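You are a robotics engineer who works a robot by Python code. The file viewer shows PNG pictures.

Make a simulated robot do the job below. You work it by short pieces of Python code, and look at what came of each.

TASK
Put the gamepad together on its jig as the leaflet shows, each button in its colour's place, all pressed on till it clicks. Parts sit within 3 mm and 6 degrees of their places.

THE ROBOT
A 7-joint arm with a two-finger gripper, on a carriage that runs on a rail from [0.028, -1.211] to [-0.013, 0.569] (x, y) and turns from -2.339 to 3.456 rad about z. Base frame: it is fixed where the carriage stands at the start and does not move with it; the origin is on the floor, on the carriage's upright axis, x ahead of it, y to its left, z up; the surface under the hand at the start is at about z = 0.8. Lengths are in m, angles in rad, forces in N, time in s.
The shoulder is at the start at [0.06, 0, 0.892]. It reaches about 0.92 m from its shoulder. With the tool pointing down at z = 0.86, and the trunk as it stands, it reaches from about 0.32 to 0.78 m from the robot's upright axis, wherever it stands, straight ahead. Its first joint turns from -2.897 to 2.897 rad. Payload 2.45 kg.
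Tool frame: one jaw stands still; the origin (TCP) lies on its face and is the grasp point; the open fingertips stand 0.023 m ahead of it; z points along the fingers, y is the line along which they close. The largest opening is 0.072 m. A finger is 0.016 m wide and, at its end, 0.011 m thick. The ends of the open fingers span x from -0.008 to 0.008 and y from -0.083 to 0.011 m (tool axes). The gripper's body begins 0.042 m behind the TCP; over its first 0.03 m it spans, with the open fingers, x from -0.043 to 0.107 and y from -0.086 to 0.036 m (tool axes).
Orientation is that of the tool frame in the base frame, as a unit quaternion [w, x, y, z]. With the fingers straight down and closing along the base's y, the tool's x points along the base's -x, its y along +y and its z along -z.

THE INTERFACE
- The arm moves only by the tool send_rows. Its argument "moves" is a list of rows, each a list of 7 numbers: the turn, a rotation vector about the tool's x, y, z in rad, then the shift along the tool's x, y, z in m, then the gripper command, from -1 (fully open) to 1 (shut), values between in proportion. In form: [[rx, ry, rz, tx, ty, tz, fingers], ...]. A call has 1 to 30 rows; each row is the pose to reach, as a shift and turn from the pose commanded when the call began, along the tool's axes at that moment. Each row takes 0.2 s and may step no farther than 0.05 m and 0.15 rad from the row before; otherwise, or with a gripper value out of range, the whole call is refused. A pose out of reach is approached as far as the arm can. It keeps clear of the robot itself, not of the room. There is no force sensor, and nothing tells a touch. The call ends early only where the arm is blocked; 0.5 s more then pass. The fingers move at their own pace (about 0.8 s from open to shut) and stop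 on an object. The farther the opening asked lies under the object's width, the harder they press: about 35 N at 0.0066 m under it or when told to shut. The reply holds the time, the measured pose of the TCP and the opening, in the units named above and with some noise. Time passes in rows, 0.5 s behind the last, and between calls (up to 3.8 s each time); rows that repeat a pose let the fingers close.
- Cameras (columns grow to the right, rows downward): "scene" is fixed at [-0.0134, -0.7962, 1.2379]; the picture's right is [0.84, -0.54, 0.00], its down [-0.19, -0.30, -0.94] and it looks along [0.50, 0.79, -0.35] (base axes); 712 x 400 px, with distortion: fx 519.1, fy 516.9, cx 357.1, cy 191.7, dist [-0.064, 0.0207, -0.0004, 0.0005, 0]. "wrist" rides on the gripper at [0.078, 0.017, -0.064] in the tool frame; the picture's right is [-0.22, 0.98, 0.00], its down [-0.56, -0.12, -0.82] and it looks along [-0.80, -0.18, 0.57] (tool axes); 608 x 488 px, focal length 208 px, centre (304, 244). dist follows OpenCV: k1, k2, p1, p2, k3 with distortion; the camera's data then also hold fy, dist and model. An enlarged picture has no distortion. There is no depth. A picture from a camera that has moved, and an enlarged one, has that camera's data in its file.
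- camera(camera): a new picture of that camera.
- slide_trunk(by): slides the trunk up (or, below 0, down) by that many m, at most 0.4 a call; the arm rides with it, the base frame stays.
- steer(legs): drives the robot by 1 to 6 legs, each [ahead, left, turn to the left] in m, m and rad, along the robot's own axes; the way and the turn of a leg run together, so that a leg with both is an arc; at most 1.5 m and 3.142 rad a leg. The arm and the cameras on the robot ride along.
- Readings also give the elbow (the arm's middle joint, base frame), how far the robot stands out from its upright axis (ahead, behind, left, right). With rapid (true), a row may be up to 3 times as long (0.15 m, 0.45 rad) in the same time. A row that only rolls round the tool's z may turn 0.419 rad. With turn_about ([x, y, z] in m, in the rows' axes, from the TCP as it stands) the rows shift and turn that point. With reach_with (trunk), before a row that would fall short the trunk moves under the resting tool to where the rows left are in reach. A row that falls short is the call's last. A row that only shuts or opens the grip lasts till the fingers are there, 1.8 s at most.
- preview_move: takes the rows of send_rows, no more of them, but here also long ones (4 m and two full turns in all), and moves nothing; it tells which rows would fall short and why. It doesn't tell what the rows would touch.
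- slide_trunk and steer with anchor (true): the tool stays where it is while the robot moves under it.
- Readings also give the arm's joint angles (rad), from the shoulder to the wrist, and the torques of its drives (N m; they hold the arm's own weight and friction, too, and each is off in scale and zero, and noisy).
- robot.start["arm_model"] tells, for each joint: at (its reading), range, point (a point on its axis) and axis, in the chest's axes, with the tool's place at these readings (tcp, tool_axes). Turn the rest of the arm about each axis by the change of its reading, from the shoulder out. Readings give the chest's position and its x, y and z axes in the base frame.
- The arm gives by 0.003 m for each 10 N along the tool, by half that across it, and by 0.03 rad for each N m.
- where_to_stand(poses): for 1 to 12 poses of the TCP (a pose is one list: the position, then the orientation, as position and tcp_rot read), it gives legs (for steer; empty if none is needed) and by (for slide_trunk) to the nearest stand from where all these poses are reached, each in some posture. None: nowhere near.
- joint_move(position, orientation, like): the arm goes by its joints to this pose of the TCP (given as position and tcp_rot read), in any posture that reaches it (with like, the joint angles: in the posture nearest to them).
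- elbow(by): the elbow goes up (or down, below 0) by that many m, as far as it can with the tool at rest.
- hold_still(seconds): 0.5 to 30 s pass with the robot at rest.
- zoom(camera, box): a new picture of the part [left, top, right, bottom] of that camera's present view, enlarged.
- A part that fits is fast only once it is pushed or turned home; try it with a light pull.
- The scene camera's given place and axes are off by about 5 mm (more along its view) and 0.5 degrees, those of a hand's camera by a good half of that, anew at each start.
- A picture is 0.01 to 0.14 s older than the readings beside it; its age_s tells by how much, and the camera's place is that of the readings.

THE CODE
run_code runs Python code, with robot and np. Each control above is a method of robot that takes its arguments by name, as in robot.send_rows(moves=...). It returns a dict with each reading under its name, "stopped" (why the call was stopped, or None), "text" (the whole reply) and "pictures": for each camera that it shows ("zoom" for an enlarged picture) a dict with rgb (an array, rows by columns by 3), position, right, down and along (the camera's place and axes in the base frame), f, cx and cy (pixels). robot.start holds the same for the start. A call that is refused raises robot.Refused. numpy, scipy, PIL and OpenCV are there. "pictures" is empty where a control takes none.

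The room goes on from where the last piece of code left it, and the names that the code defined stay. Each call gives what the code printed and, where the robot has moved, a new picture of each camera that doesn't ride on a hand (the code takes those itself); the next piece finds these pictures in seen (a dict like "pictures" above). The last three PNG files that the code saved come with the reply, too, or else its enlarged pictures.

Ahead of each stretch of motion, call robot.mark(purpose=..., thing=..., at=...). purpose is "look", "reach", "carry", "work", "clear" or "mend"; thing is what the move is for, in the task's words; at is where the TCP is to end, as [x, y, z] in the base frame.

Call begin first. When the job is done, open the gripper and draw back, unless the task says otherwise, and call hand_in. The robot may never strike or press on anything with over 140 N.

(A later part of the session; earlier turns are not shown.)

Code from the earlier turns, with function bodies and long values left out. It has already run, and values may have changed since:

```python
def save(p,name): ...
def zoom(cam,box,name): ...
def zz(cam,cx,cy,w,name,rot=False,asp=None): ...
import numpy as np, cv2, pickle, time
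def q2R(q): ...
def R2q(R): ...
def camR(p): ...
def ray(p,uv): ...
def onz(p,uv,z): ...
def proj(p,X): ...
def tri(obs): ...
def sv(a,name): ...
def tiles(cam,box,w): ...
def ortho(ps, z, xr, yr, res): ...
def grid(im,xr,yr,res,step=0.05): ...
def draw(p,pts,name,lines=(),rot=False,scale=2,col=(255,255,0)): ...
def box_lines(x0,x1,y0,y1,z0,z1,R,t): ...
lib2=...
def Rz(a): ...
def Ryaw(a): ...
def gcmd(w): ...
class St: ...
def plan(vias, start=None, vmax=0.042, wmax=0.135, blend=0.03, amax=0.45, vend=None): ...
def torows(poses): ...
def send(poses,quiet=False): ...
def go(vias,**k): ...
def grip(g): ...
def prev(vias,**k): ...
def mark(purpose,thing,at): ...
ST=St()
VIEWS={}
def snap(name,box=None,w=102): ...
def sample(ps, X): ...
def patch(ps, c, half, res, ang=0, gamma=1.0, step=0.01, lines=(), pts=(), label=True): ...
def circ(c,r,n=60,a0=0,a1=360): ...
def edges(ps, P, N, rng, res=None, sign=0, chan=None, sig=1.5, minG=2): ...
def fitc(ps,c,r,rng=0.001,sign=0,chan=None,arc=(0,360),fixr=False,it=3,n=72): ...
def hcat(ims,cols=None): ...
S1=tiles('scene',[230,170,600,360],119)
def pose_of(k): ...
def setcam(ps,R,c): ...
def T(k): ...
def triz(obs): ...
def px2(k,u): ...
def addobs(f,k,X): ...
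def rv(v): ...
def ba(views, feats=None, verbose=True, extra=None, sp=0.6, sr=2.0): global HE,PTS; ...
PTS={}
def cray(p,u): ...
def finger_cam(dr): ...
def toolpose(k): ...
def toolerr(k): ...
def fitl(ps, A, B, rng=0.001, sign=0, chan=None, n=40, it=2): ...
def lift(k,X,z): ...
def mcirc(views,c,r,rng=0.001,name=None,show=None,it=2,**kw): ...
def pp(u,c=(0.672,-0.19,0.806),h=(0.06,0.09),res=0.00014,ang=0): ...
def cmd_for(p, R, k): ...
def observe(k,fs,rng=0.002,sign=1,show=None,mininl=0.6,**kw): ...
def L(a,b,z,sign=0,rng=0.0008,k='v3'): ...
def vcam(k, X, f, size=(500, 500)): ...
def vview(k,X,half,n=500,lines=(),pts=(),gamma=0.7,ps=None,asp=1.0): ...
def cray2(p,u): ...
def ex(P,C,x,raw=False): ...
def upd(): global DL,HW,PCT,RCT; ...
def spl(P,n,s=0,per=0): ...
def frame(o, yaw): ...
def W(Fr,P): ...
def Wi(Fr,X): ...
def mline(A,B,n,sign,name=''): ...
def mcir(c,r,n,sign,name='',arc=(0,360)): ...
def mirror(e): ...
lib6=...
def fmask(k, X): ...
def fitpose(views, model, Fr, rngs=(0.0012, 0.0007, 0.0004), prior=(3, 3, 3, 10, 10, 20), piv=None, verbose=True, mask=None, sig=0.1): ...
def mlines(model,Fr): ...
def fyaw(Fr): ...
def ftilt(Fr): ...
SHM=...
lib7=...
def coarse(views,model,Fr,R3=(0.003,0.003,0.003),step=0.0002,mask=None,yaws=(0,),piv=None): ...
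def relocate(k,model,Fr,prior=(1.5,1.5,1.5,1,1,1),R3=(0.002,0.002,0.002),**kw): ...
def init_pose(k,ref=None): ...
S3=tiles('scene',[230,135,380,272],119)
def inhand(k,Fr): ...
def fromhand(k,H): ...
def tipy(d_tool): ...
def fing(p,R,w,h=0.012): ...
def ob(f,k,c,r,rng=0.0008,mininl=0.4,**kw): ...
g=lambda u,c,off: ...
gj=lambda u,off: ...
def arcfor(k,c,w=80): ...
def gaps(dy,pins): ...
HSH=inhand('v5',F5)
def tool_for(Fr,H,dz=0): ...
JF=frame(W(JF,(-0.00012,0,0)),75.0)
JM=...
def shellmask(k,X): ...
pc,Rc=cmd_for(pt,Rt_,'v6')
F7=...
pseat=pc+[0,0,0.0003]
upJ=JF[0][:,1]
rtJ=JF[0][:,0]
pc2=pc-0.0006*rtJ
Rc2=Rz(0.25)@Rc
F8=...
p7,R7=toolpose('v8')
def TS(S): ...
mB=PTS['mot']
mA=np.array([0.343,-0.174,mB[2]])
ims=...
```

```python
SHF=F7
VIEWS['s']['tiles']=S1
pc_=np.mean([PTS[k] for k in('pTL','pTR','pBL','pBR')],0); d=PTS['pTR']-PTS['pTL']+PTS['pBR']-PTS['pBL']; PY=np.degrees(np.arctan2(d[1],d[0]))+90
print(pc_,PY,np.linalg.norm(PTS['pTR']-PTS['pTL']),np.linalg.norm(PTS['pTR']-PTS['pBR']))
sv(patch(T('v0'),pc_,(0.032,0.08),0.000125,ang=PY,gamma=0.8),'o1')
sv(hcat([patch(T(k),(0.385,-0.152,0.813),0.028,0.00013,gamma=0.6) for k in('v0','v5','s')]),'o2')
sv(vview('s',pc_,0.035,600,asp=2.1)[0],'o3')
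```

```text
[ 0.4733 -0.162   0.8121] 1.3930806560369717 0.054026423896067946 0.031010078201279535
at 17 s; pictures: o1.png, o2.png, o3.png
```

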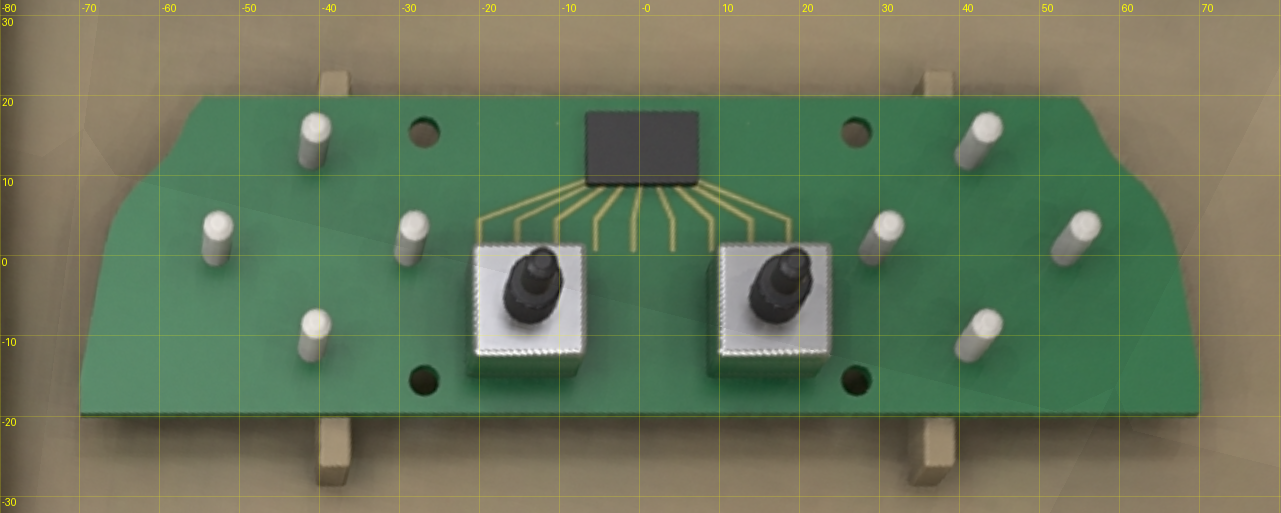

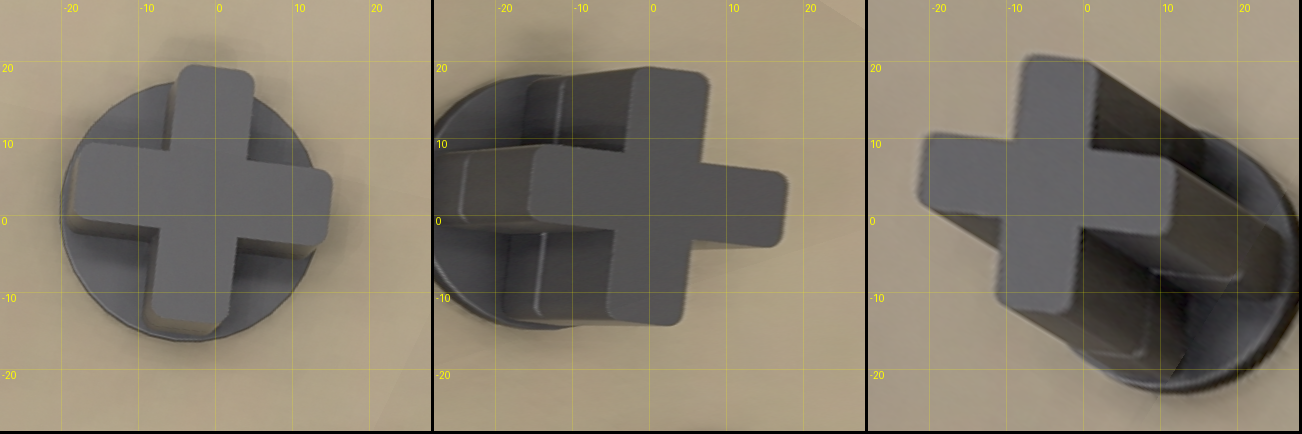

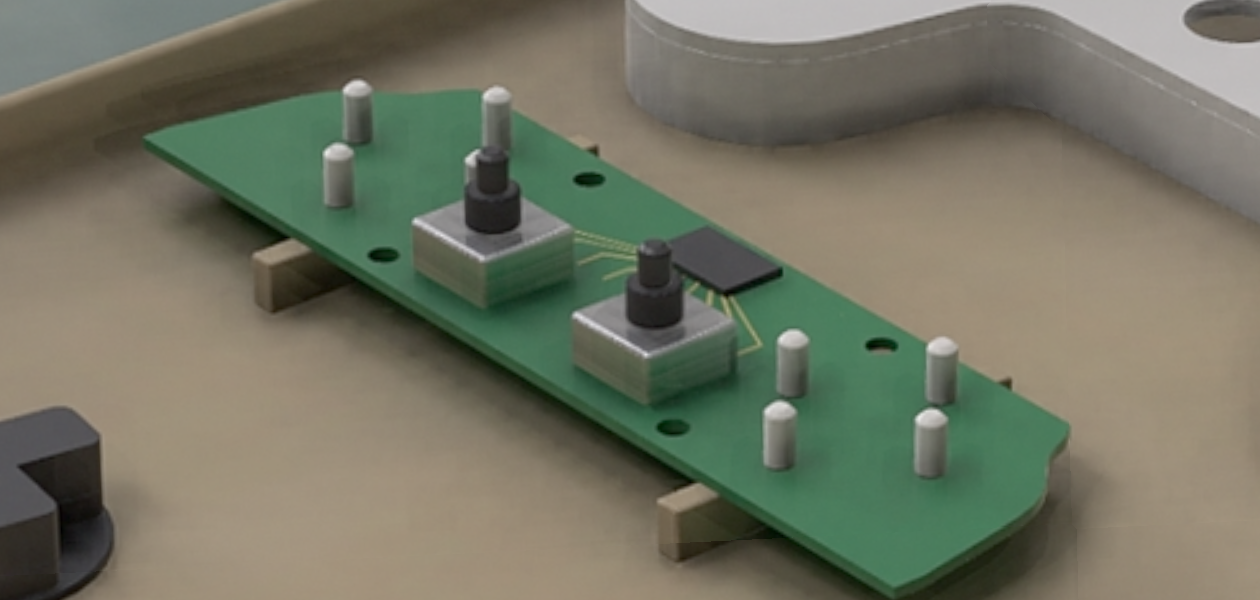

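```python
lib6=lib6.replace("for P,N,sg,nm in model:","for P,N,sg,nm in (model(k,Fr) if callable(model) else model):"); lib7=lib7.replace("for P,N,sg,nm in model:","for P,N,sg,nm in (model(k,Fr) if callable(model) else model):")
exec(lib6); exec(lib7)
def lathe(circles,sils=(),n=24):
    def m(k,Fr):
        c=Wi(Fr,pose_of(k)[1]); a=np.degrees(np.arctan2(c[1],c[0])); out=[]
        for r,z,side,sg in circles:
            arc={'all':(0,360),'near':(a-80,a+86),'far':(a+100,a+266)}[side] if isinstance(side,str) else (a+side[0],a+side[1])
            out.append(mcir((0,0,z*1e-3),r*1e-3,n,sg,'c%.1f_%.1f'%(r,z),arc))
        for r,z0,z1,sg in sils:
            b=np.degrees(np.arccos(r*1e-3/np.hypot(c[0],c[1])))
            for s_ in(-1,1):
                N=np.array([np.cos(np.radians(a+s_*b)),np.sin(np.radians(a+s_*b)),0]); z=np.linspace(z0,z1,6)*1e-3
                out.append((r*1e-3*N+z[:,None]*[0,0,1.],np.tile(N,(6,1)),sg,'s%.1f_%d'%(r,s_)))
        return out
    return m
def ml(model,k,Fr): return mlines(model(k,Fr) if callable(model) else model,Fr)
YEL=(-0.3,-0.1,0.9)
MOT=lathe([(6.4,9,'near',YEL),(6.3,11.1,'far',0),(8.9,8.9,(60,130),0),(8.9,8.9,(230,300),0),(9,0,'near',0)],[(9,1,8,0)])
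FmA=frame((0.343,-0.174,0.8042),0); FmA=coarse(['v0','v5','s'],MOT,FmA,(0.002,0.002,0.001)); FmA=fitpose(['v0','v5','s'],MOT,FmA,rngs=(0.0006,0.0004),prior=(2,2,2,.1,.1,.1),verbose=2)
FmB=frame((mB[0],mB[1],0.8042),0); FmB=fitpose(['v0','v1','v2','s'],MOT,FmB,rngs=(0.0006,0.0004),prior=(2,2,2,.1,.1,.1)); print(FmA[1],FmB[1])
def cross(L,w,z):
    out=[]
    for a in (0,90,180,270):
        R=Rz(a)
        for A,B in (((-w+.002,L,z),(w-.002,L,z)),((w,L-.003,z),(w,w+.001,z)),((-w,w+.001,z),(-w,L-.003,z))): out.append(mline(R@A,R@B,6,0,'x%d'%a))
    return out
DPM=cross(0.0166,0.0050,0)
FD=frame((0.3872,-0.1502,0.815),-6.5); FD=coarse(['v0','v5','s'],DPM,FD,(0.002,0.002,0.002),yaws=(-2,-1,0,1,2)); FD=fitpose(['v0','v5','s'],DPM,FD,rngs=(0.0006,0.0004),prior=(2,2,2,.1,.1,30),verbose=2); print(FD[1],fyaw(FD))
FP=frame(pc_,PY)
pix=[(200,100),(180,135),(160,165),(135,185),(115,212),(104,250),(95,310),(84,380),(81,405)]
Q=np.array([Wi(FP,pp(u,pc_,(0.032,0.08),0.000125,PY)) for u in pix]); Q,D=spl(Q[:,:2],30); Nn=np.stack([D[:,1],-D[:,0],0*D[:,0]],-1); Q=np.c_[Q,np.zeros(30)]
E,w=edges(T('v0'),W(FP,Q),Nn@FP[0].T,0.0008); Q,D=spl(Wi(FP,E)[:,:2]*1e3,20,s=0.05); side=(np.c_[Q*1e-3,np.zeros(20)],np.stack([D[:,1],-D[:,0],0*D[:,0]],-1),0,'side')
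PCBM=[side,mirror(side),mline((-.052,.0198,0),(.052,.0198,0),40,0,'top'),mline((.068,-.0196,0),(-.068,-.0196,0),40,0,'bot')]+[mcir((sx*.027,sy*.0155,0),.00196,12,1,'h%d%d'%(sx,sy)) for sx in(-1,1) for sy in(-1,1)]
FP=fitpose(['v0','v1','v5','s'],PCBM,FP,rngs=(0.0006,0.0004),prior=(2,2,2,.1,.1,30),verbose=2)
sv(hcat([vview(k,W(FmA,(0,0,.006)),0.014,400,ml(MOT,k,FmA))[0] for k in('v0','v5','s')]+[vview(k,FD[1],0.022,400,ml(DPM,k,FD))[0] for k in('v0','v5','s')],3),'o1')
```

```text
coarse score 0.71 [-0.8 -1.2  0. ] 0
d [ 0.05  0.1  -0.13  0.    0.    0.  ] sd [0.05 0.04 0.05 0.1  0.1  0.1 ] n 380 inl 0.54
   v0 c6.4_9.0 24 / 24 med 0.08 inl 0.83
   v0 c6.3_11.1 24 / 24 med 0.07 inl 0.92
   v0 c8.9_8.9 24 / 24 med -0.21 inl 0.42
   v0 c8.9_8.9 24 / 24 med -0.21 inl 0.04
   v0 c9.0_0.0 18 / 24 med -0.08 inl 0.61
   v0 s9.0_-1 3 / 6 med -0.29 inl 0.00
   v0 s9.0_1 5 / 6 med -0.18 inl 0.00
   v5 c6.4_9.0 24 / 24 med 0.05 inl 1.00
   v5 c6.3_11.1 24 / 24 med 0.16 inl 0.21
   v5 c8.9_8.9 24 / 24 med -0.06 inl 0.79
   v5 c8.9_8.9 24 / 24 med -0.07 inl 0.50
   v5 c9.0_0.0 24 / 24 med -0.04 inl 0.42
   v5 s9.0_-1 6 / 6 med -0.00 inl 0.67
   v5 s9.0_1 6 / 6 med -0.01 inl 0.83
   s c6.4_9.0 24 / 24 med 0.12 inl 0.54
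   s c6.3_11.1 24 / 24 med 0.10 inl 0.62
   s c8.9_8.9 22 / 24 med -0.19 inl 0.27
   s c8.9_8.9 23 / 24 med -0.11 inl 0.52
   s c9.0_0.0 22 / 24 med 0.00 inl 0.45
   s s9.0_-1 5 / 6 med 0.28 inl 0.00
   s s9.0_1 6 / 6 med -0.05 inl 1.00
d [-0.01  0.04 -0.05  0.   -0.    0.  ] sd [0.04 0.03 0.04 0.1  0.1  0.1 ] n 521 inl 0.65
[ 0.3419 -0.1733  0.8041] [ 0.5764 -0.3066  0.8041]
coarse score 0.92 [-0.2  0.2  0. ] 0
d [ 0.04 -0.03 -0.03 -0.    0.   -4.01] sd [0.05 0.04 0.05 0.1  0.1  3.48] n 214 inl 0.91
   v0 x0 6 / 6 med -0.11 inl 0.67
   v0 x0 6 / 6 med -0.02 inl 1.00
   v0 x0 6 / 6 med 0.01 inl 1.00
   v0 x90 6 / 6 med -0.02 inl 0.50
   v0 x90 6 / 6 med 0.02 inl 1.00
   v0 x90 6 / 6 med -0.02 inl 1.00
   v0 x180 6 / 6 med -0.12 inl 0.50
   v0 x180 6 / 6 med 0.03 inl 1.00
   v0 x180 6 / 6 med 0.00 inl 1.00
   v0 x270 6 / 6 med -0.08 inl 0.83
   v0 x270 6 / 6 med -0.04 inl 1.00
   v0 x270 6 / 6 med -0.01 inl 0.83
   v5 x0 6 / 6 med -0.11 inl 0.83
   v5 x0 6 / 6 med 0.02 inl 1.00
   v5 x0 6 / 6 med -0.03 inl 1.00
   v5 x90 6 / 6 med -0.06 inl 1.00
   v5 x90 6 / 6 med 0.05 inl 1.00
   v5 x90 6 / 6 med -0.02 inl 1.00
   v5 x180 6 / 6 med -0.06 inl 0.33
   v5 x180 6 / 6 med -0.00 inl 1.00
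   v5 x180 6 / 6 med 0.03 inl 1.00
   v5 x270 6 / 6 med -0.03 inl 1.00
   v5 x270 6 / 6 med -0.00 inl 0.83
   v5 x270 6 / 6 med -0.01 inl 1.00
   s x0 6 / 6 med -0.10 inl 0.83
   s x0 6 / 6 med -0.01 inl 1.00
   s x0 6 / 6 med 0.00 inl 1.00
   s x90 6 / 6 med -0.03 inl 1.00
   s x90 6 / 6 med -0.02 inl 1.00
   s x90 5 / 6 med 0.09 inl 1.00
   s x180 5 / 6 med 0.00 inl 0.80
   s x180 6 / 6 med 0.02 inl 0.83
   s x180 6 / 6 med 0.06 inl 1.00
   s x270 6 / 6 med -0.03 inl 1.00
   s x270 6 / 6 med 0.06 inl 1.00
   s x270 6 / 6 med 0.02 inl 1.00
[ 0.3874 -0.1501  0.815 ] -6.729905845379766
d [-0.02  0.1  -0.01  0.01  0.    0.18] sd [0.04 0.03 0.03 0.1  0.1  0.66] n 615 inl 0.85
   v0 side 20 / 20 med -0.04 inl 0.85
   v0 sideR 20 / 20 med -0.05 inl 0.90
   v0 top 40 / 40 med 0.06 inl 0.95
   v0 bot 40 / 40 med 0.02 inl 1.00
   v0 h-1-1 12 / 12 med -0.00 inl 0.83
   v0 h-11 12 / 12 med 0.05 inl 0.92
   v0 h1-1 12 / 12 med -0.05 inl 0.83
   v0 h11 12 / 12 med 0.01 inl 0.83
   v1 sideR 20 / 20 med -0.04 inl 0.90
   v1 top 34 / 40 med 0.28 inl 0.06
   v1 bot 24 / 40 med -0.03 inl 1.00
   v1 h-11 12 / 12 med 0.01 inl 1.00
   v1 h1-1 12 / 12 med -0.01 inl 0.75
   v1 h11 12 / 12 med -0.03 inl 1.00
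   v5 side 20 / 20 med 0.02 inl 0.90
   v5 sideR 20 / 20 med -0.00 inl 0.85
   v5 top 40 / 40 med 0.05 inl 0.93
   v5 bot 39 / 40 med 0.01 inl 0.97
   v5 h-1-1 12 / 12 med -0.04 inl 0.92
   v5 h-11 12 / 12 med -0.04 inl 0.83
   v5 h1-1 11 / 12 med -0.01 inl 0.82
   v5 h11 12 / 12 med -0.06 inl 0.83
   s side 19 / 20 med 0.03 inl 1.00
   s sideR 20 / 20 med 0.07 inl 0.70
   s top 40 / 40 med 0.09 inl 0.57
   s bot 40 / 40 med 0.04 inl 0.97
   s h-1-1 12 / 12 med -0.01 inl 0.83
   s h-11 12 / 12 med -0.02 inl 1.00
   s h1-1 12 / 12 med -0.01 inl 0.83
   s h11 12 / 12 med -0.01 inl 1.00
at 17 s; pictures: o1.png
```

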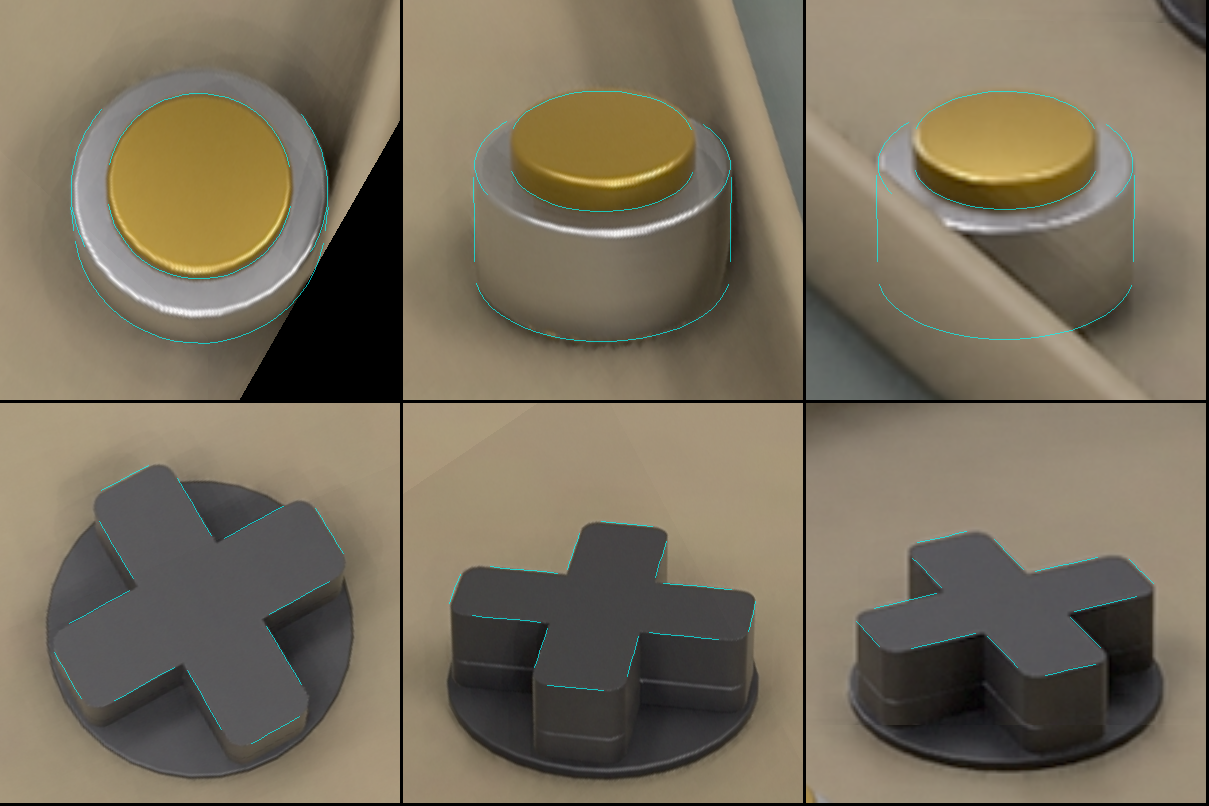

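```python
MOT=lathe([(6.45,9,'near',YEL),(6.4,11.1,'far',0),(8.8,8.9,(60,130),0),(8.8,8.9,(230,300),0),(9,0,'near',0)],[(9,1,8,0)])
DPM=cross(0.01652,0.0050,0)
ID=(np.eye(3),np.zeros(3))
def wm(*objs):
    def m(k,Fr):
        out=[]
        for model,Fo in objs:
            for P_,N,sg,nm in (model(k,Fo) if callable(model) else model): out.append((W(Fo,P_),N@Fo[0].T,sg,nm))
        return out
    return m
E0=np.array([0.0005,0.0009,-0.0007])
def grasp_pose(c,yaw,half,tipz,gap=0.001,dx=0.0):
    # true TCP so that the part (centre c, half width) lies gap off the fixed pad; dx: part's place along tool x
    R=Ryaw(yaw); p=np.array([c[0],c[1],0])-R@np.array([dx,0.0005-gap-half,0]); p[2]=tipz+0.023; return p,R
mark('clear','bottom shell',pc2+[0,0,0.04])
a=pc2+[0,0,0.0003]
send([(pc2-[0,0,0.005],Rc2,1),(a,Rc2,1),(a,Rc2,gcmd(0.012)),(a+0.0008*upJ,Rc2,gcmd(0.016))])
pg,Rg=grasp_pose(FmA[1],1.4,0.009,FmA[1][2]+0.0062,dx=0.001)
mark('reach','rumble motor',pg)
a=ST.p.copy()
go([(a+[0,0,0.02]+0.001*upJ,Rc2,gcmd(0.02),0.4),(a+[-0.01,-0.04,0.06],Ryaw(-13),gcmd(0.024)),(pg-E0+[0.01,0.03,0.055],Rg,gcmd(0.024)),(pg-E0+[0,0,0.014],Rg,gcmd(0.024),0.5)])
V=snap('m1',[130,60,480,260]); init_pose('m1'); sv(V['full']['rgb'],'l1')
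```

```text
t 18.9 rows 4 cmd [0.4407 0.2433 0.8357] err mm [ 0.  -0.6 -0.5] mrad [-1.2 -3.7  1. ] w 0.016 tq [-0.02, -20.99, 0.33, -4.93, 0.02, 0.07, -0.02]
t 22.5 rows 15 cmd [ 0.3422 -0.1646  0.848 ] err mm [-0.4 -0.8 -0.8] mrad [ 0.   0.  -2.4] w 0.0237 tq [-0.44, -13.79, -0.41, -4.58, -0.07, -0.1, 0.04]
m1 cam in cmd tool: [ 77.77  17.04 -63.43] rot [-0.4   1.15  1.4 ] age 0.11
at 23 s; pictures: scene, l1.png
```

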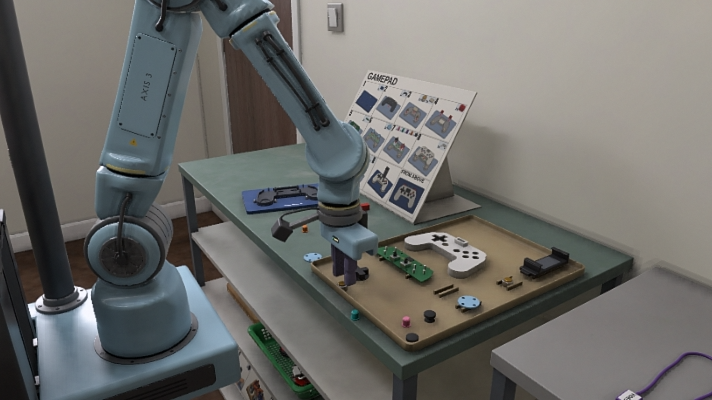

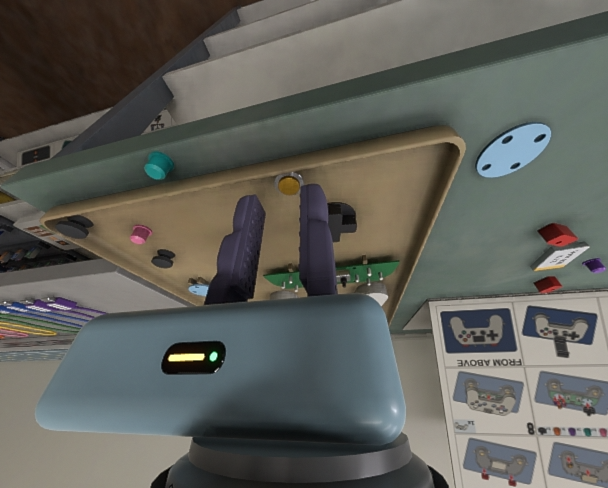

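```python
V=snap('m1',[40,115,608,300]); init_pose('m1')
VIEWS['s']['tiles']=S1
ce=np.mean([PTS[k] for k in('e1','e2','e3','e4')],0); d=PTS['e1']-PTS['e3']; ya=np.degrees(np.arctan2(d[1],d[0])); print(ce,ya,np.linalg.norm(d))
PADM=[mcir((0,0,0),.01635,48,0,'rim')]+[mcir(Rz(a)@[0,.012,0],.00239,12,1,'h%d'%a) for a in(0,90,180,270)]
FpadA=fitpose(['v5','s'],PADM,frame(ce,ya),rngs=(0.0006,0.0004),prior=(2,2,2,.1,.1,30),verbose=2)
cd_=np.mean([PTS[k] for k in('dN','dE','dS','dW')],0); d=PTS['dN']-PTS['dS']
FpadB=fitpose(['v0','v1','s'],PADM,frame(cd_,np.degrees(np.arctan2(d[1],d[0]))),rngs=(0.0006,0.0004),prior=(2,2,2,.1,.1,30))
relocate('m1',wm((PADM,FpadA),(DPM,FD),(PCBM,FP)),ID,prior=(1.5,1.5,1.5,1,1,1))
print(toolerr('m1'))
def rimmask(k,X): return X[:,2]>0.8125
F_=fitpose(['m1'],MOT,FmA,rngs=(0.001,0.0006,0.0004),prior=(2,2,.02,.1,.1,.1),mask=rimmask)
S5=tiles('scene',[230,160,349,225],119); VIEWS['s']['tiles']=S5
F9=fitpose(['s'],SHM,SHF,rngs=(0.001,0.0006,0.0004),prior=(2,2,0.05,.1,.1,10),piv=(0,.018,.005)); print(Wi(JF,F9[1])*1e3,fyaw(F9))
p_,R_=toolpose('m1')
sv(vview('m1',W(FmA,(0,0,.012)),0.022,600,ml(MOT,'m1',F_))[0],'o1')
```

```text
m1 cam in cmd tool: [ 77.77  17.04 -63.43] rot [-0.4   1.15  1.4 ] age 0.11
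[ 0.3544 -0.0448  0.8018] 36.58730108873283 0.024025421102016803
d [-0.   -0.01  0.   -0.   -0.   -0.9 ] sd [0.05 0.05 0.04 0.1  0.1  5.06] n 191 inl 0.96
   v5 rim 48 / 48 med 0.04 inl 0.98
   v5 h0 12 / 12 med -0.00 inl 1.00
   v5 h90 12 / 12 med 0.01 inl 1.00
   v5 h180 12 / 12 med 0.01 inl 1.00
   v5 h270 12 / 12 med 0.01 inl 1.00
   s rim 47 / 48 med -0.01 inl 0.91
   s h0 12 / 12 med -0.02 inl 0.92
   s h90 12 / 12 med 0.02 inl 0.92
   s h180 12 / 12 med 0.04 inl 1.00
   s h270 12 / 12 med 0.01 inl 1.00
d [ 0.   -0.01 -0.01  0.   -0.   -1.95] sd [0.04 0.04 0.04 0.1  0.1  4.24] n 288 inl 0.94
coarse score 0.89 [-0.2  0.4 -0.4] 0
d [-0.06 -0.03  0.25  0.26  0.77 -0.83] sd [0.1  0.16 0.14 0.6  0.66 0.68] n 252 inl 0.92
(array([ 0.6703, -0.4979, -0.528 ]), array([ 0.109 ,  0.3908, -0.5686]))
d [-0.07  0.01  0.    0.   -0.    0.  ] sd [0.07 0.08 0.02 0.1  0.1  0.1 ] n 71 inl 0.80
d [-0.67 -0.42 -0.   -0.    0.    4.17] sd [0.05 0.15 0.05 0.1  0.1  1.54] n 475 inl 0.75
[-0.0061 -0.3118  0.4671] 75.06718115699209
at 23 s; pictures: o1.png
```

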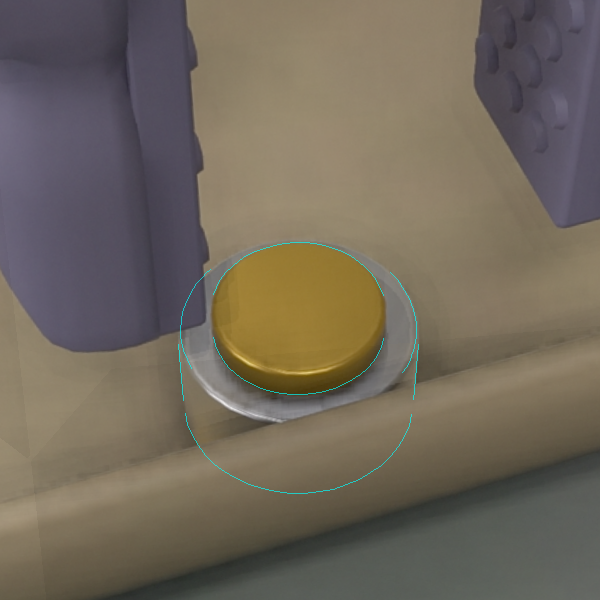

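```python
lib2=lib2.replace("G.append(a[2]+t*(b[2]-a[2]))","G.append(np.full(n,b[2]))").replace("G[i]*(1-f)+G[i+1]*f","G[i]").replace("class St: pass","")
open('lib2.py','w').write(lib2); exec(lib2)
SHF=F9
def take(pg,Rg,k,gap=0.001,g=1.0,v=0.15,shift=None):
    pc,Rc=cmd_for(pg,Rg,k); w=ST.g
    hgt=ST.p[2]-pc[2]
    ps=plan([(pc+[0,0,min(0.008,hgt*0.6)],Rc,w,v*1.5),(pc,Rc,w,v)],blend=0.003)
    p2=pc-Rc[:,1]*(gap-0.0002 if shift is None else shift)
    ps+=[(p2,Rc,w),(p2,Rc,g)]
    return send(ps)
def Hpart(Fo,pg,Rg,half):
    # expected in-hand pose after closing
    t=Rg.T@(Fo[1]-pg); t[1]=0.0005-half; return (Rg.T@Fo[0],t)
mark('reach','rumble motor',pg)
take(pg,Rg,'m1')
HM=Hpart(FmA,pg,Rg,0.009)
EJ=np.array([0.0002,0.0008,-0.0011])
def place_pose(Ft,H,yaw,dz=0):
    R=Ryaw(yaw); return Ft[1]+[0,0,dz]-R@H[1],R
FrL=(SHF[0],W(SHF,(-.059,0,.0027)))
pt,Rt_=place_pose(FrL,HM,fyaw(SHF)-90,0.0065)
mark('carry','rumble motor',pt-[0,0,0.0065])
a=ST.p.copy()
go([(a+[0.002,0,0.022],ST.R,1,0.4),(a+[0.012,0.05,0.055],Ryaw(-1),1),(pt-EJ+[0,-0.03,0.042],Rt_,1),(pt-EJ,Rt_,1,0.4)])
V=snap('m2',[190,110,540,290]); init_pose('m2'); sv(V['full']['rgb'],'l1')
```

```text
t 24.1 rows 5 cmd [ 0.342  -0.164   0.8338] err mm [-0.4 -1.9  0.1] mrad [ 2.1  2.4 -3. ] w 0.016 tq [0.22, -14.3, -0.47, -4.28, -0.02, -0.05, -0.01]
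t 27.7 rows 16 cmd [0.3822 0.247  0.8473] err mm [ 0.7 -1.4 -0.5] mrad [-0.5 -4.   4. ] w 0.016 tq [0.38, -18.97, 0.69, -4.62, 0.1, 0.08, -0.04]
m2 cam in cmd tool: [ 77.83  16.18 -63.29] rot [-1.97 -3.68 -3.19] age 0.115
at 28 s; pictures: scene, l1.png
```

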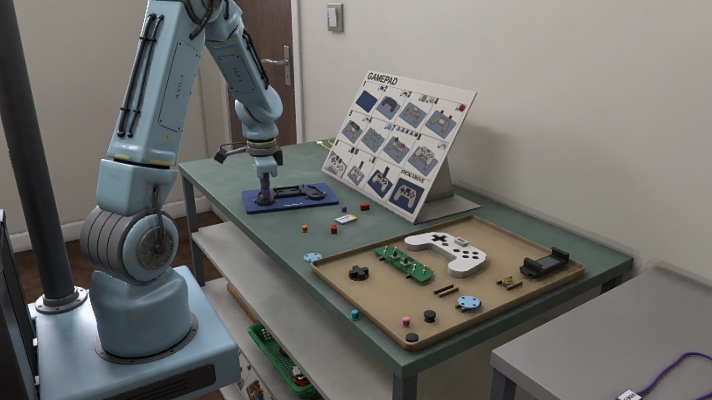

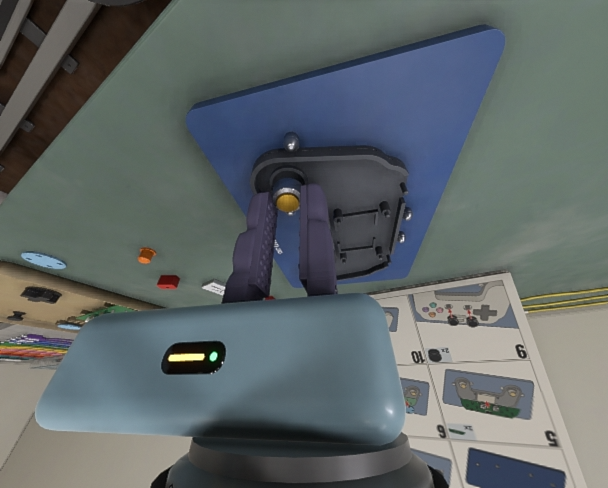

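```python
V=snap('m2',[175,15,520,295]); init_pose('m2')
def scene_jig():
    VIEWS['s']['tiles']=tiles('scene',[232,158,351,225],119); return VIEWS['s']['tiles']
scene_jig()
JM=[mline((-.095,-.04115,0),(.095,-.04115,0),50,0,'bot'),mline((.105,-.032,0),(.105,.085,0),30,0,'right'),mline((-.105,-.032,0),(-.105,.085,0),30,0,'left'),mline((-.095,.0944,0),(.095,.0944,0),50,0,'top')]
relocate('m2',wm((JM,JF),(SHM,SHF)),ID,prior=(1.5,1.5,1.5,1,1,1),verbose=2); print(toolerr('m2'))
Fsh=fitpose(['m2','s'],SHM,SHF,rngs=(0.0006,0.0004),prior=(2,2,2,.1,.1,10),piv=(0,.018,.005)); print(Wi(JF,Fsh[1])*1e3,fyaw(Fsh))
Fm=fromhand('m2',HM); Fm=fitpose(['m2'],MOT,Fm,rngs=(0.001,0.0006,0.0004),prior=(2,2,.15,10,10,.1),piv=(0,0,.008),verbose=2)
print('motor in shell',Wi(SHF,Fm[1])*1e3,'in hand',inhand('m2',Fm)[1]*1e3,HM[1]*1e3)
sv(hcat([vview(k,W(Fm,(0,0,.003)),0.02,600,ml(MOT,k,Fm)+mlines(SHM,SHF))[0] for k in('m2','s')]),'o1')
```

```text
m2 cam in cmd tool: [ 77.83  16.18 -63.29] rot [-1.97 -3.68 -3.19] age 0.115
coarse score 0.71 [ 0.  -0.6 -0.2] 0
d [-0.05  0.05  0.2   0.22  1.05 -0.49] sd [0.07 0.13 0.12 0.76 0.53 0.63] n 449 inl 0.65
   m2 bot 32 / 32 med -0.13 inl 0.50
   m2 right 19 / 19 med -0.03 inl 1.00
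   m2 left 30 / 30 med -0.12 inl 0.50
   m2 top 50 / 50 med 0.02 inl 1.00
   m2 win 75 / 78 med 0.04 inl 0.65
   m2 wout 62 / 63 med 0.02 inl 0.74
   m2 rin 18 / 20 med -0.11 inl 0.50
   m2 rout 15 / 19 med -0.07 inl 0.40
   m2 winR 48 / 51 med -0.05 inl 0.94
   m2 woutR 50 / 50 med -0.04 inl 0.72
   m2 tin 25 / 25 med 0.25 inl 0.00
   m2 tout 25 / 25 med 0.22 inl 0.00
(array([ 0.6412, -0.1579, -0.446 ]), array([ 0.7287, -5.1118,  3.6808]))
d [-0.04 -0.01 -0.   -0.    0.01  2.99] sd [0.03 0.05 0.03 0.1  0.1  1.06] n 821 inl 0.71
[ 0.0084 -0.3208  0.467 ] 75.23849568353866
d [-0.59 -0.01 -0.01  0.42 -1.57 -0.  ] sd [0.11 0.15 0.15 9.34 9.47 0.1 ] n 70 inl 0.57
   m2 c6.5_9.0 19 / 19 med 0.18 inl 0.32
   m2 c6.4_11.1 21 / 21 med -0.02 inl 0.71
   m2 c8.8_8.9 8 / 8 med -0.05 inl 1.00
   m2 c9.0_0.0 19 / 19 med -0.06 inl 0.58
   m2 s9.0_1 3 / 3 med 0.20 inl 0.00
motor in shell [-58.1397  -0.159    9.8251] in hand [ 0.995  -7.9199 29.2073] [ 1.  -8.5 29.2]
at 28 s; pictures: o1.png
```

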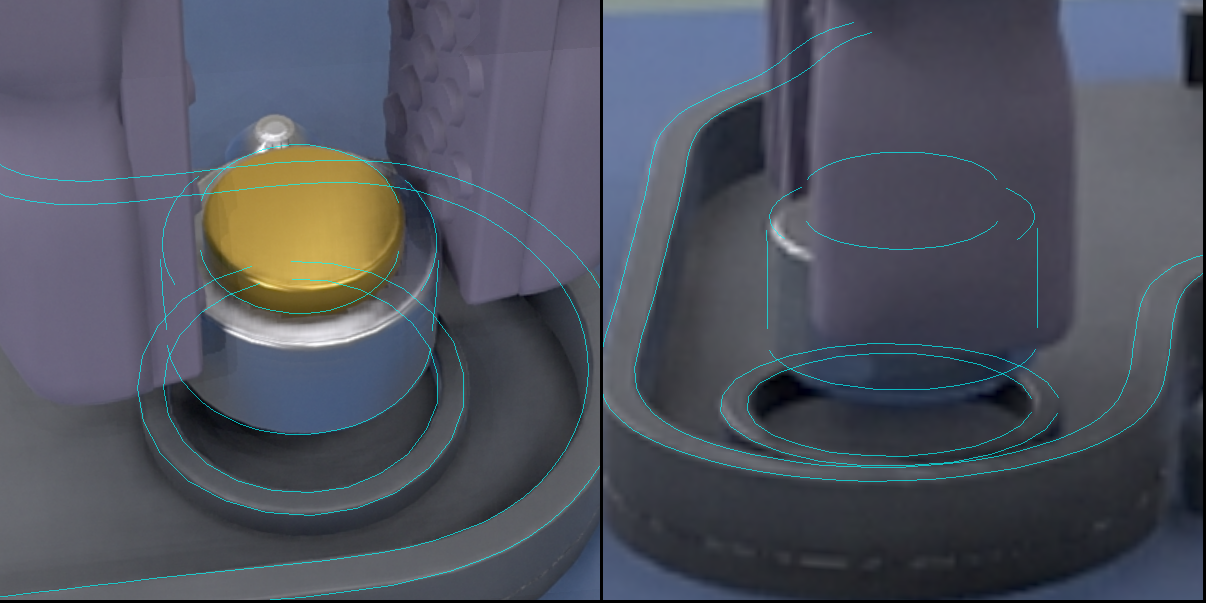

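```python
p_,R_=toolpose('m2')
def fing2(p,R,w):
    # outer bottom edge of the moving finger as well
    return fing(p,R,w-0.0012)+[[p+R@[-.006,-w-.0098,.023],p+R@[.006,-w-.0098,.023]]]
a=vview('s',W(Fm,(0,0,.003)),0.016,640,fing2(p_,R_,0.016)+ml(MOT,'s',Fm),gamma=0.6)[0]; b=vview('s',W(Fm,(0,0,.003)),0.016,640,gamma=0.6)[0]
p5,R5=toolpose('v5')
c=vview('s',p5+R5@[0,0,.026],0.016,640,fing2(p5,R5,0.0024),ps=TS(S3),gamma=0.6)[0]
sv(hcat([a,b,c],2),'o1')
```

```text
at 28 s; pictures: o1.png
```

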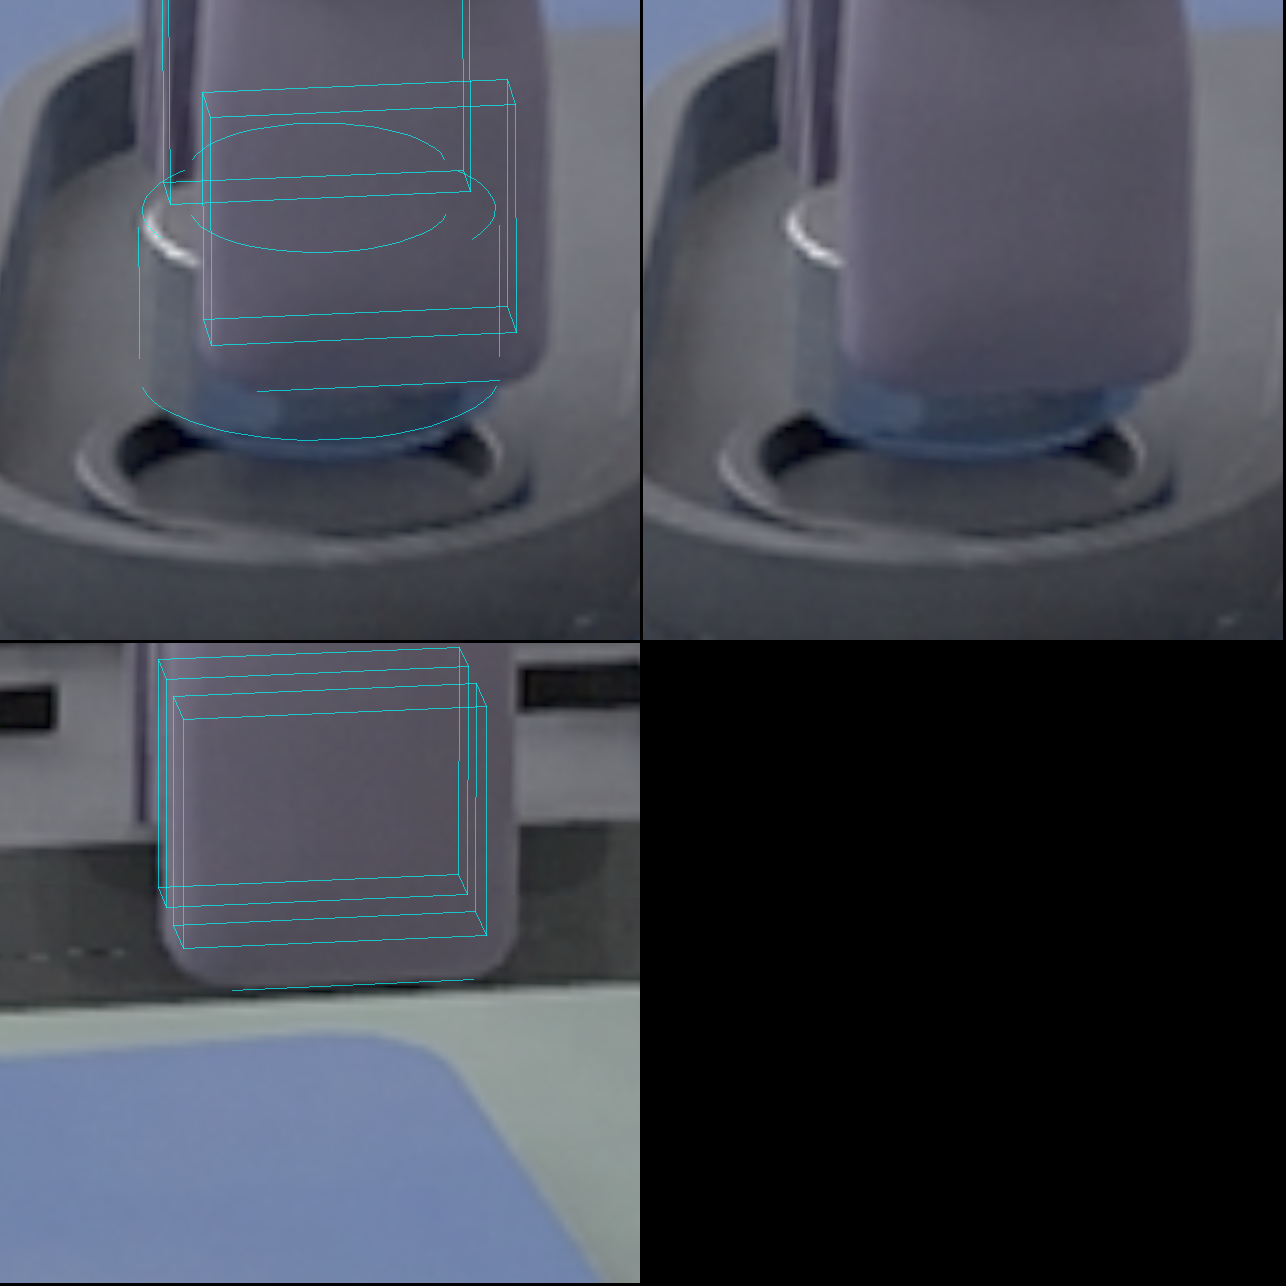

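```python
SHF=Fsh
HM2=inhand('m2',Fm)
FrL=(SHF[0],W(SHF,(-.059,0,.0034)))
pt,Rt_=place_pose(FrL,HM2,fyaw(SHF)-90); pc,Rc=cmd_for(pt,Rt_,'m2')
mark('work','rumble motor',pc)
go([(pc+[0,0,0.004],Rc,1,0.06),(pc-[0,0,0.002],Rc,1,0.06)],blend=0.002)
def check(k,model,H,box=[240,120,440,290],jig=None,prior=(2,2,.15,10,10,.1),piv=(0,0,.008),R3=(0.002,0.002,0.002),shm=None,mask=None):
    global SHF
    snap(k,box); init_pose(k); scene_jig()
    relocate(k,wm((shm or SHM,SHF)),ID,R3=R3,mask=mask)
    Fm=fitpose([k],model,fromhand(k,H),rngs=(0.001,0.0006,0.0004),prior=prior,piv=piv)
    p,R=toolpose(k)
    print('err',toolerr(k),'\npart in shell',Wi(SHF,Fm[1])*1e3,'yaw %.2f'%(fyaw(Fm)-fyaw(SHF)),'tilt',ftilt(Fm),'in hand',inhand(k,Fm)[1]*1e3,'tip',Wi(SHF,p+R@[0,0,.023])*1e3)
    return Fm
Fm=check('m3',MOT,HM2)
sv(hcat([vview(k,W(Fm,(0,0,.005)),0.02,600,ml(MOT,k,Fm))[0] for k in('m3','s')]),'o1')
```

```text
t 28.7 rows 4 cmd [0.3816 0.2472 0.8389] err mm [-0.6 -0.3  1.7] mrad [-0.5  1.1  4.7] w 0.016 tq [-0.25, -15.61, 0.3, -4.13, -0.02, 0.17, -0.01]
m3 cam in cmd tool: [ 77.98  17.47 -66.9 ] rot [-0.72  1.35 -3.08] age 0.116
coarse score 0.68 [0.  0.6 0.4] 0
d [-0.14 -0.1   0.29  0.21  0.9   0.23] sd [0.1  0.15 0.2  0.92 0.8  0.89] n 300 inl 0.62
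d [-0.05 -0.07  0.01  0.9  -0.96  0.  ] sd [0.11 0.16 0.15 9.25 9.51 0.1 ] n 63 inl 0.57
err (array([0.552 , 0.0171, 2.0893]), array([0.8424, 0.2207, 2.8438])) 
part in shell [-59.3505   0.1547   3.9584] yaw -91.45 tilt [4.8 2.7] in hand [ 1.0578 -7.8773 29.2005] tip [-58.2416   8.0535  10.1224]
at 29 s; pictures: scene, o1.png
```

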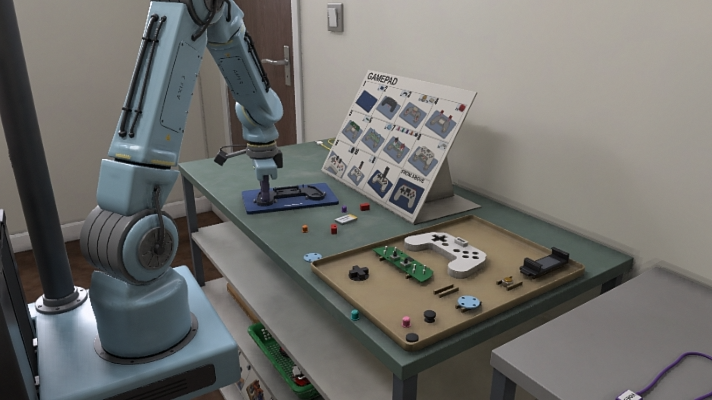

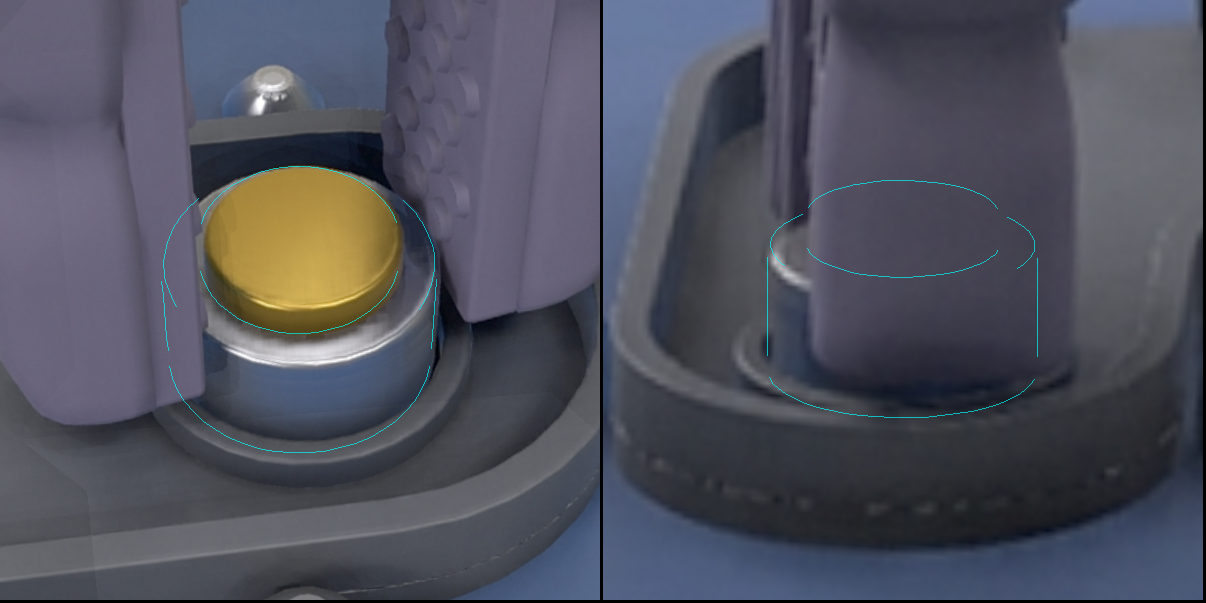

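```python
go([(pc-[0,0,0.009],Rc,1,0.07)])
Fm=check('m4',MOT,HM2)
sv(hcat([vview(k,W(Fm,(0,0,.005)),0.02,600,ml(MOT,k,Fm))[0] for k in('m4','s')]),'o1')
```

```text
t 29.5 rows 3 cmd [0.3816 0.2472 0.8319] err mm [-0.7 -0.1  8.4] mrad [-5.  -2.3  2.7] w 0.0166 tq [-0.78, -7.25, 0.19, -1.72, 0.12, -0.87, 0.03]
m4 cam in cmd tool: [ 78.35  17.57 -73.  ] rot [ 3.62 -0.1  -2.26] age 0.116
coarse score 0.70 [-0.6  0.2  0. ] 0
d [0.01 0.02 0.21 0.11 0.84 0.16] sd [0.08 0.15 0.18 0.91 0.77 0.87] n 300 inl 0.67
d [ 0.   -0.02  0.    0.81 -1.11  0.  ] sd [0.1  0.16 0.15 9.25 9.37 0.1 ] n 73 inl 0.59
err (array([0.6982, 0.1644, 8.8498]), array([-3.6209,  0.0014,  2.1129])) 
part in shell [-59.1609   0.1559   3.7485] yaw -91.49 tilt [4.7 7.3] in hand [ 1.0053 -7.9318 29.2028] tip [-58.1071   8.1348   9.8825]
at 30 s; pictures: scene, o1.png
```

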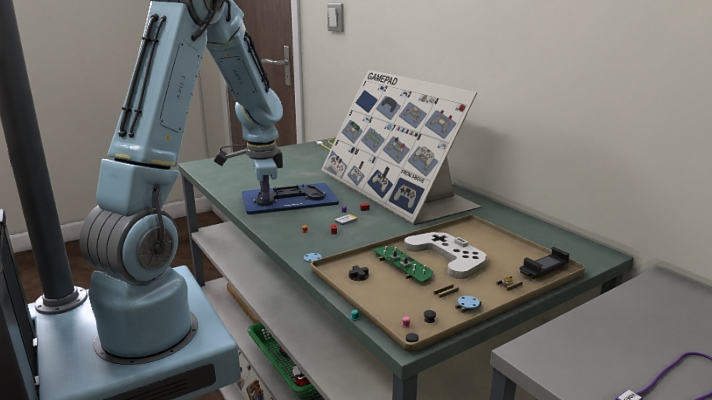

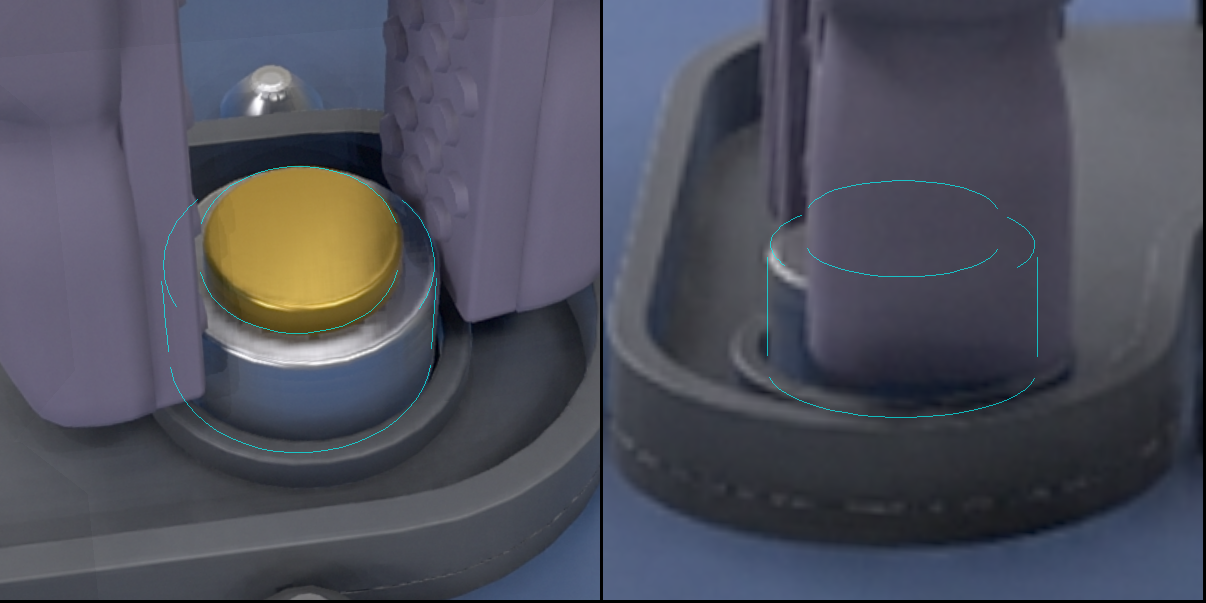

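```python
go([(pc+[0,0,0.0025],Rc,1,0.12)])
k='m5'; snap(k,[175,15,520,295]); init_pose(k); scene_jig()
relocate(k,JM,JF,R3=(0.002,0.002,0.002)); print(toolerr(k))
Fs=fitpose([k,'s'],SHM,coarse([k,'s'],SHM,SHF,(0.001,0.001,0.002)),rngs=(0.001,0.0006,0.0004),prior=(2,2,2,20,20,10),piv=(0,.018,.005)); print(Wi(SHF,Fs[1])*1e3,ftilt(Fs),'ringL',Wi(SHF,W(Fs,(-.059,0,0)))*1e3)
Fm=fitpose([k],MOT,fromhand(k,HM2),rngs=(0.001,0.0006,0.0004),prior=(2,2,.15,10,10,.1),piv=(0,0,.008)); print('motor in shell',Wi(Fs,Fm[1])*1e3)
sv(hcat([vview(k,W(Fm,(0,0,.005)),0.02,600)[0] for k in('m5','s')]),'o1')
```

```text
t 30.5 rows 3 cmd [0.3816 0.2472 0.8434] err mm [ 1.5  0.3 -0.4] mrad [-2.2  3.3  2.7] w 0.0161 tq [0.56, -19.37, 0.82, -4.85, 0.1, 0.07, -0.07]
m5 cam in cmd tool: [ 76.17  17.75 -63.61] rot [ 1.75  4.13 -4.7 ] age 0.117
coarse score 0.95 [ 1.2 -0.2  0.2] 0
d [ 0.09 -0.05  0.17 -0.15  0.64  0.31] sd [0.08 0.17 0.12 0.96 0.64 0.55] n 129 inl 0.96
(array([ 0.8595,  0.9124, -1.0924]), array([-0.6163,  3.7885,  4.3946]))
coarse score 0.51 [0.  0.4 1.4] 0
d [-0.06  0.54  0.13  2.91  4.89  0.06] sd [0.04 0.06 0.03 0.76 0.45 1.3 ] n 793 inl 0.69
[-0.0786  0.9555  1.4824] [ 1.4 -5.9] ringL [-59.0779   0.9515   1.7706]
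d [ 0.07  0.07  0.01  0.63 -1.04  0.  ] sd [0.11 0.16 0.15 9.29 9.31 0.1 ] n 68 inl 0.56
motor in shell [-59.1583  -0.0334   3.5292]
at 31 s; pictures: scene, o1.png
```

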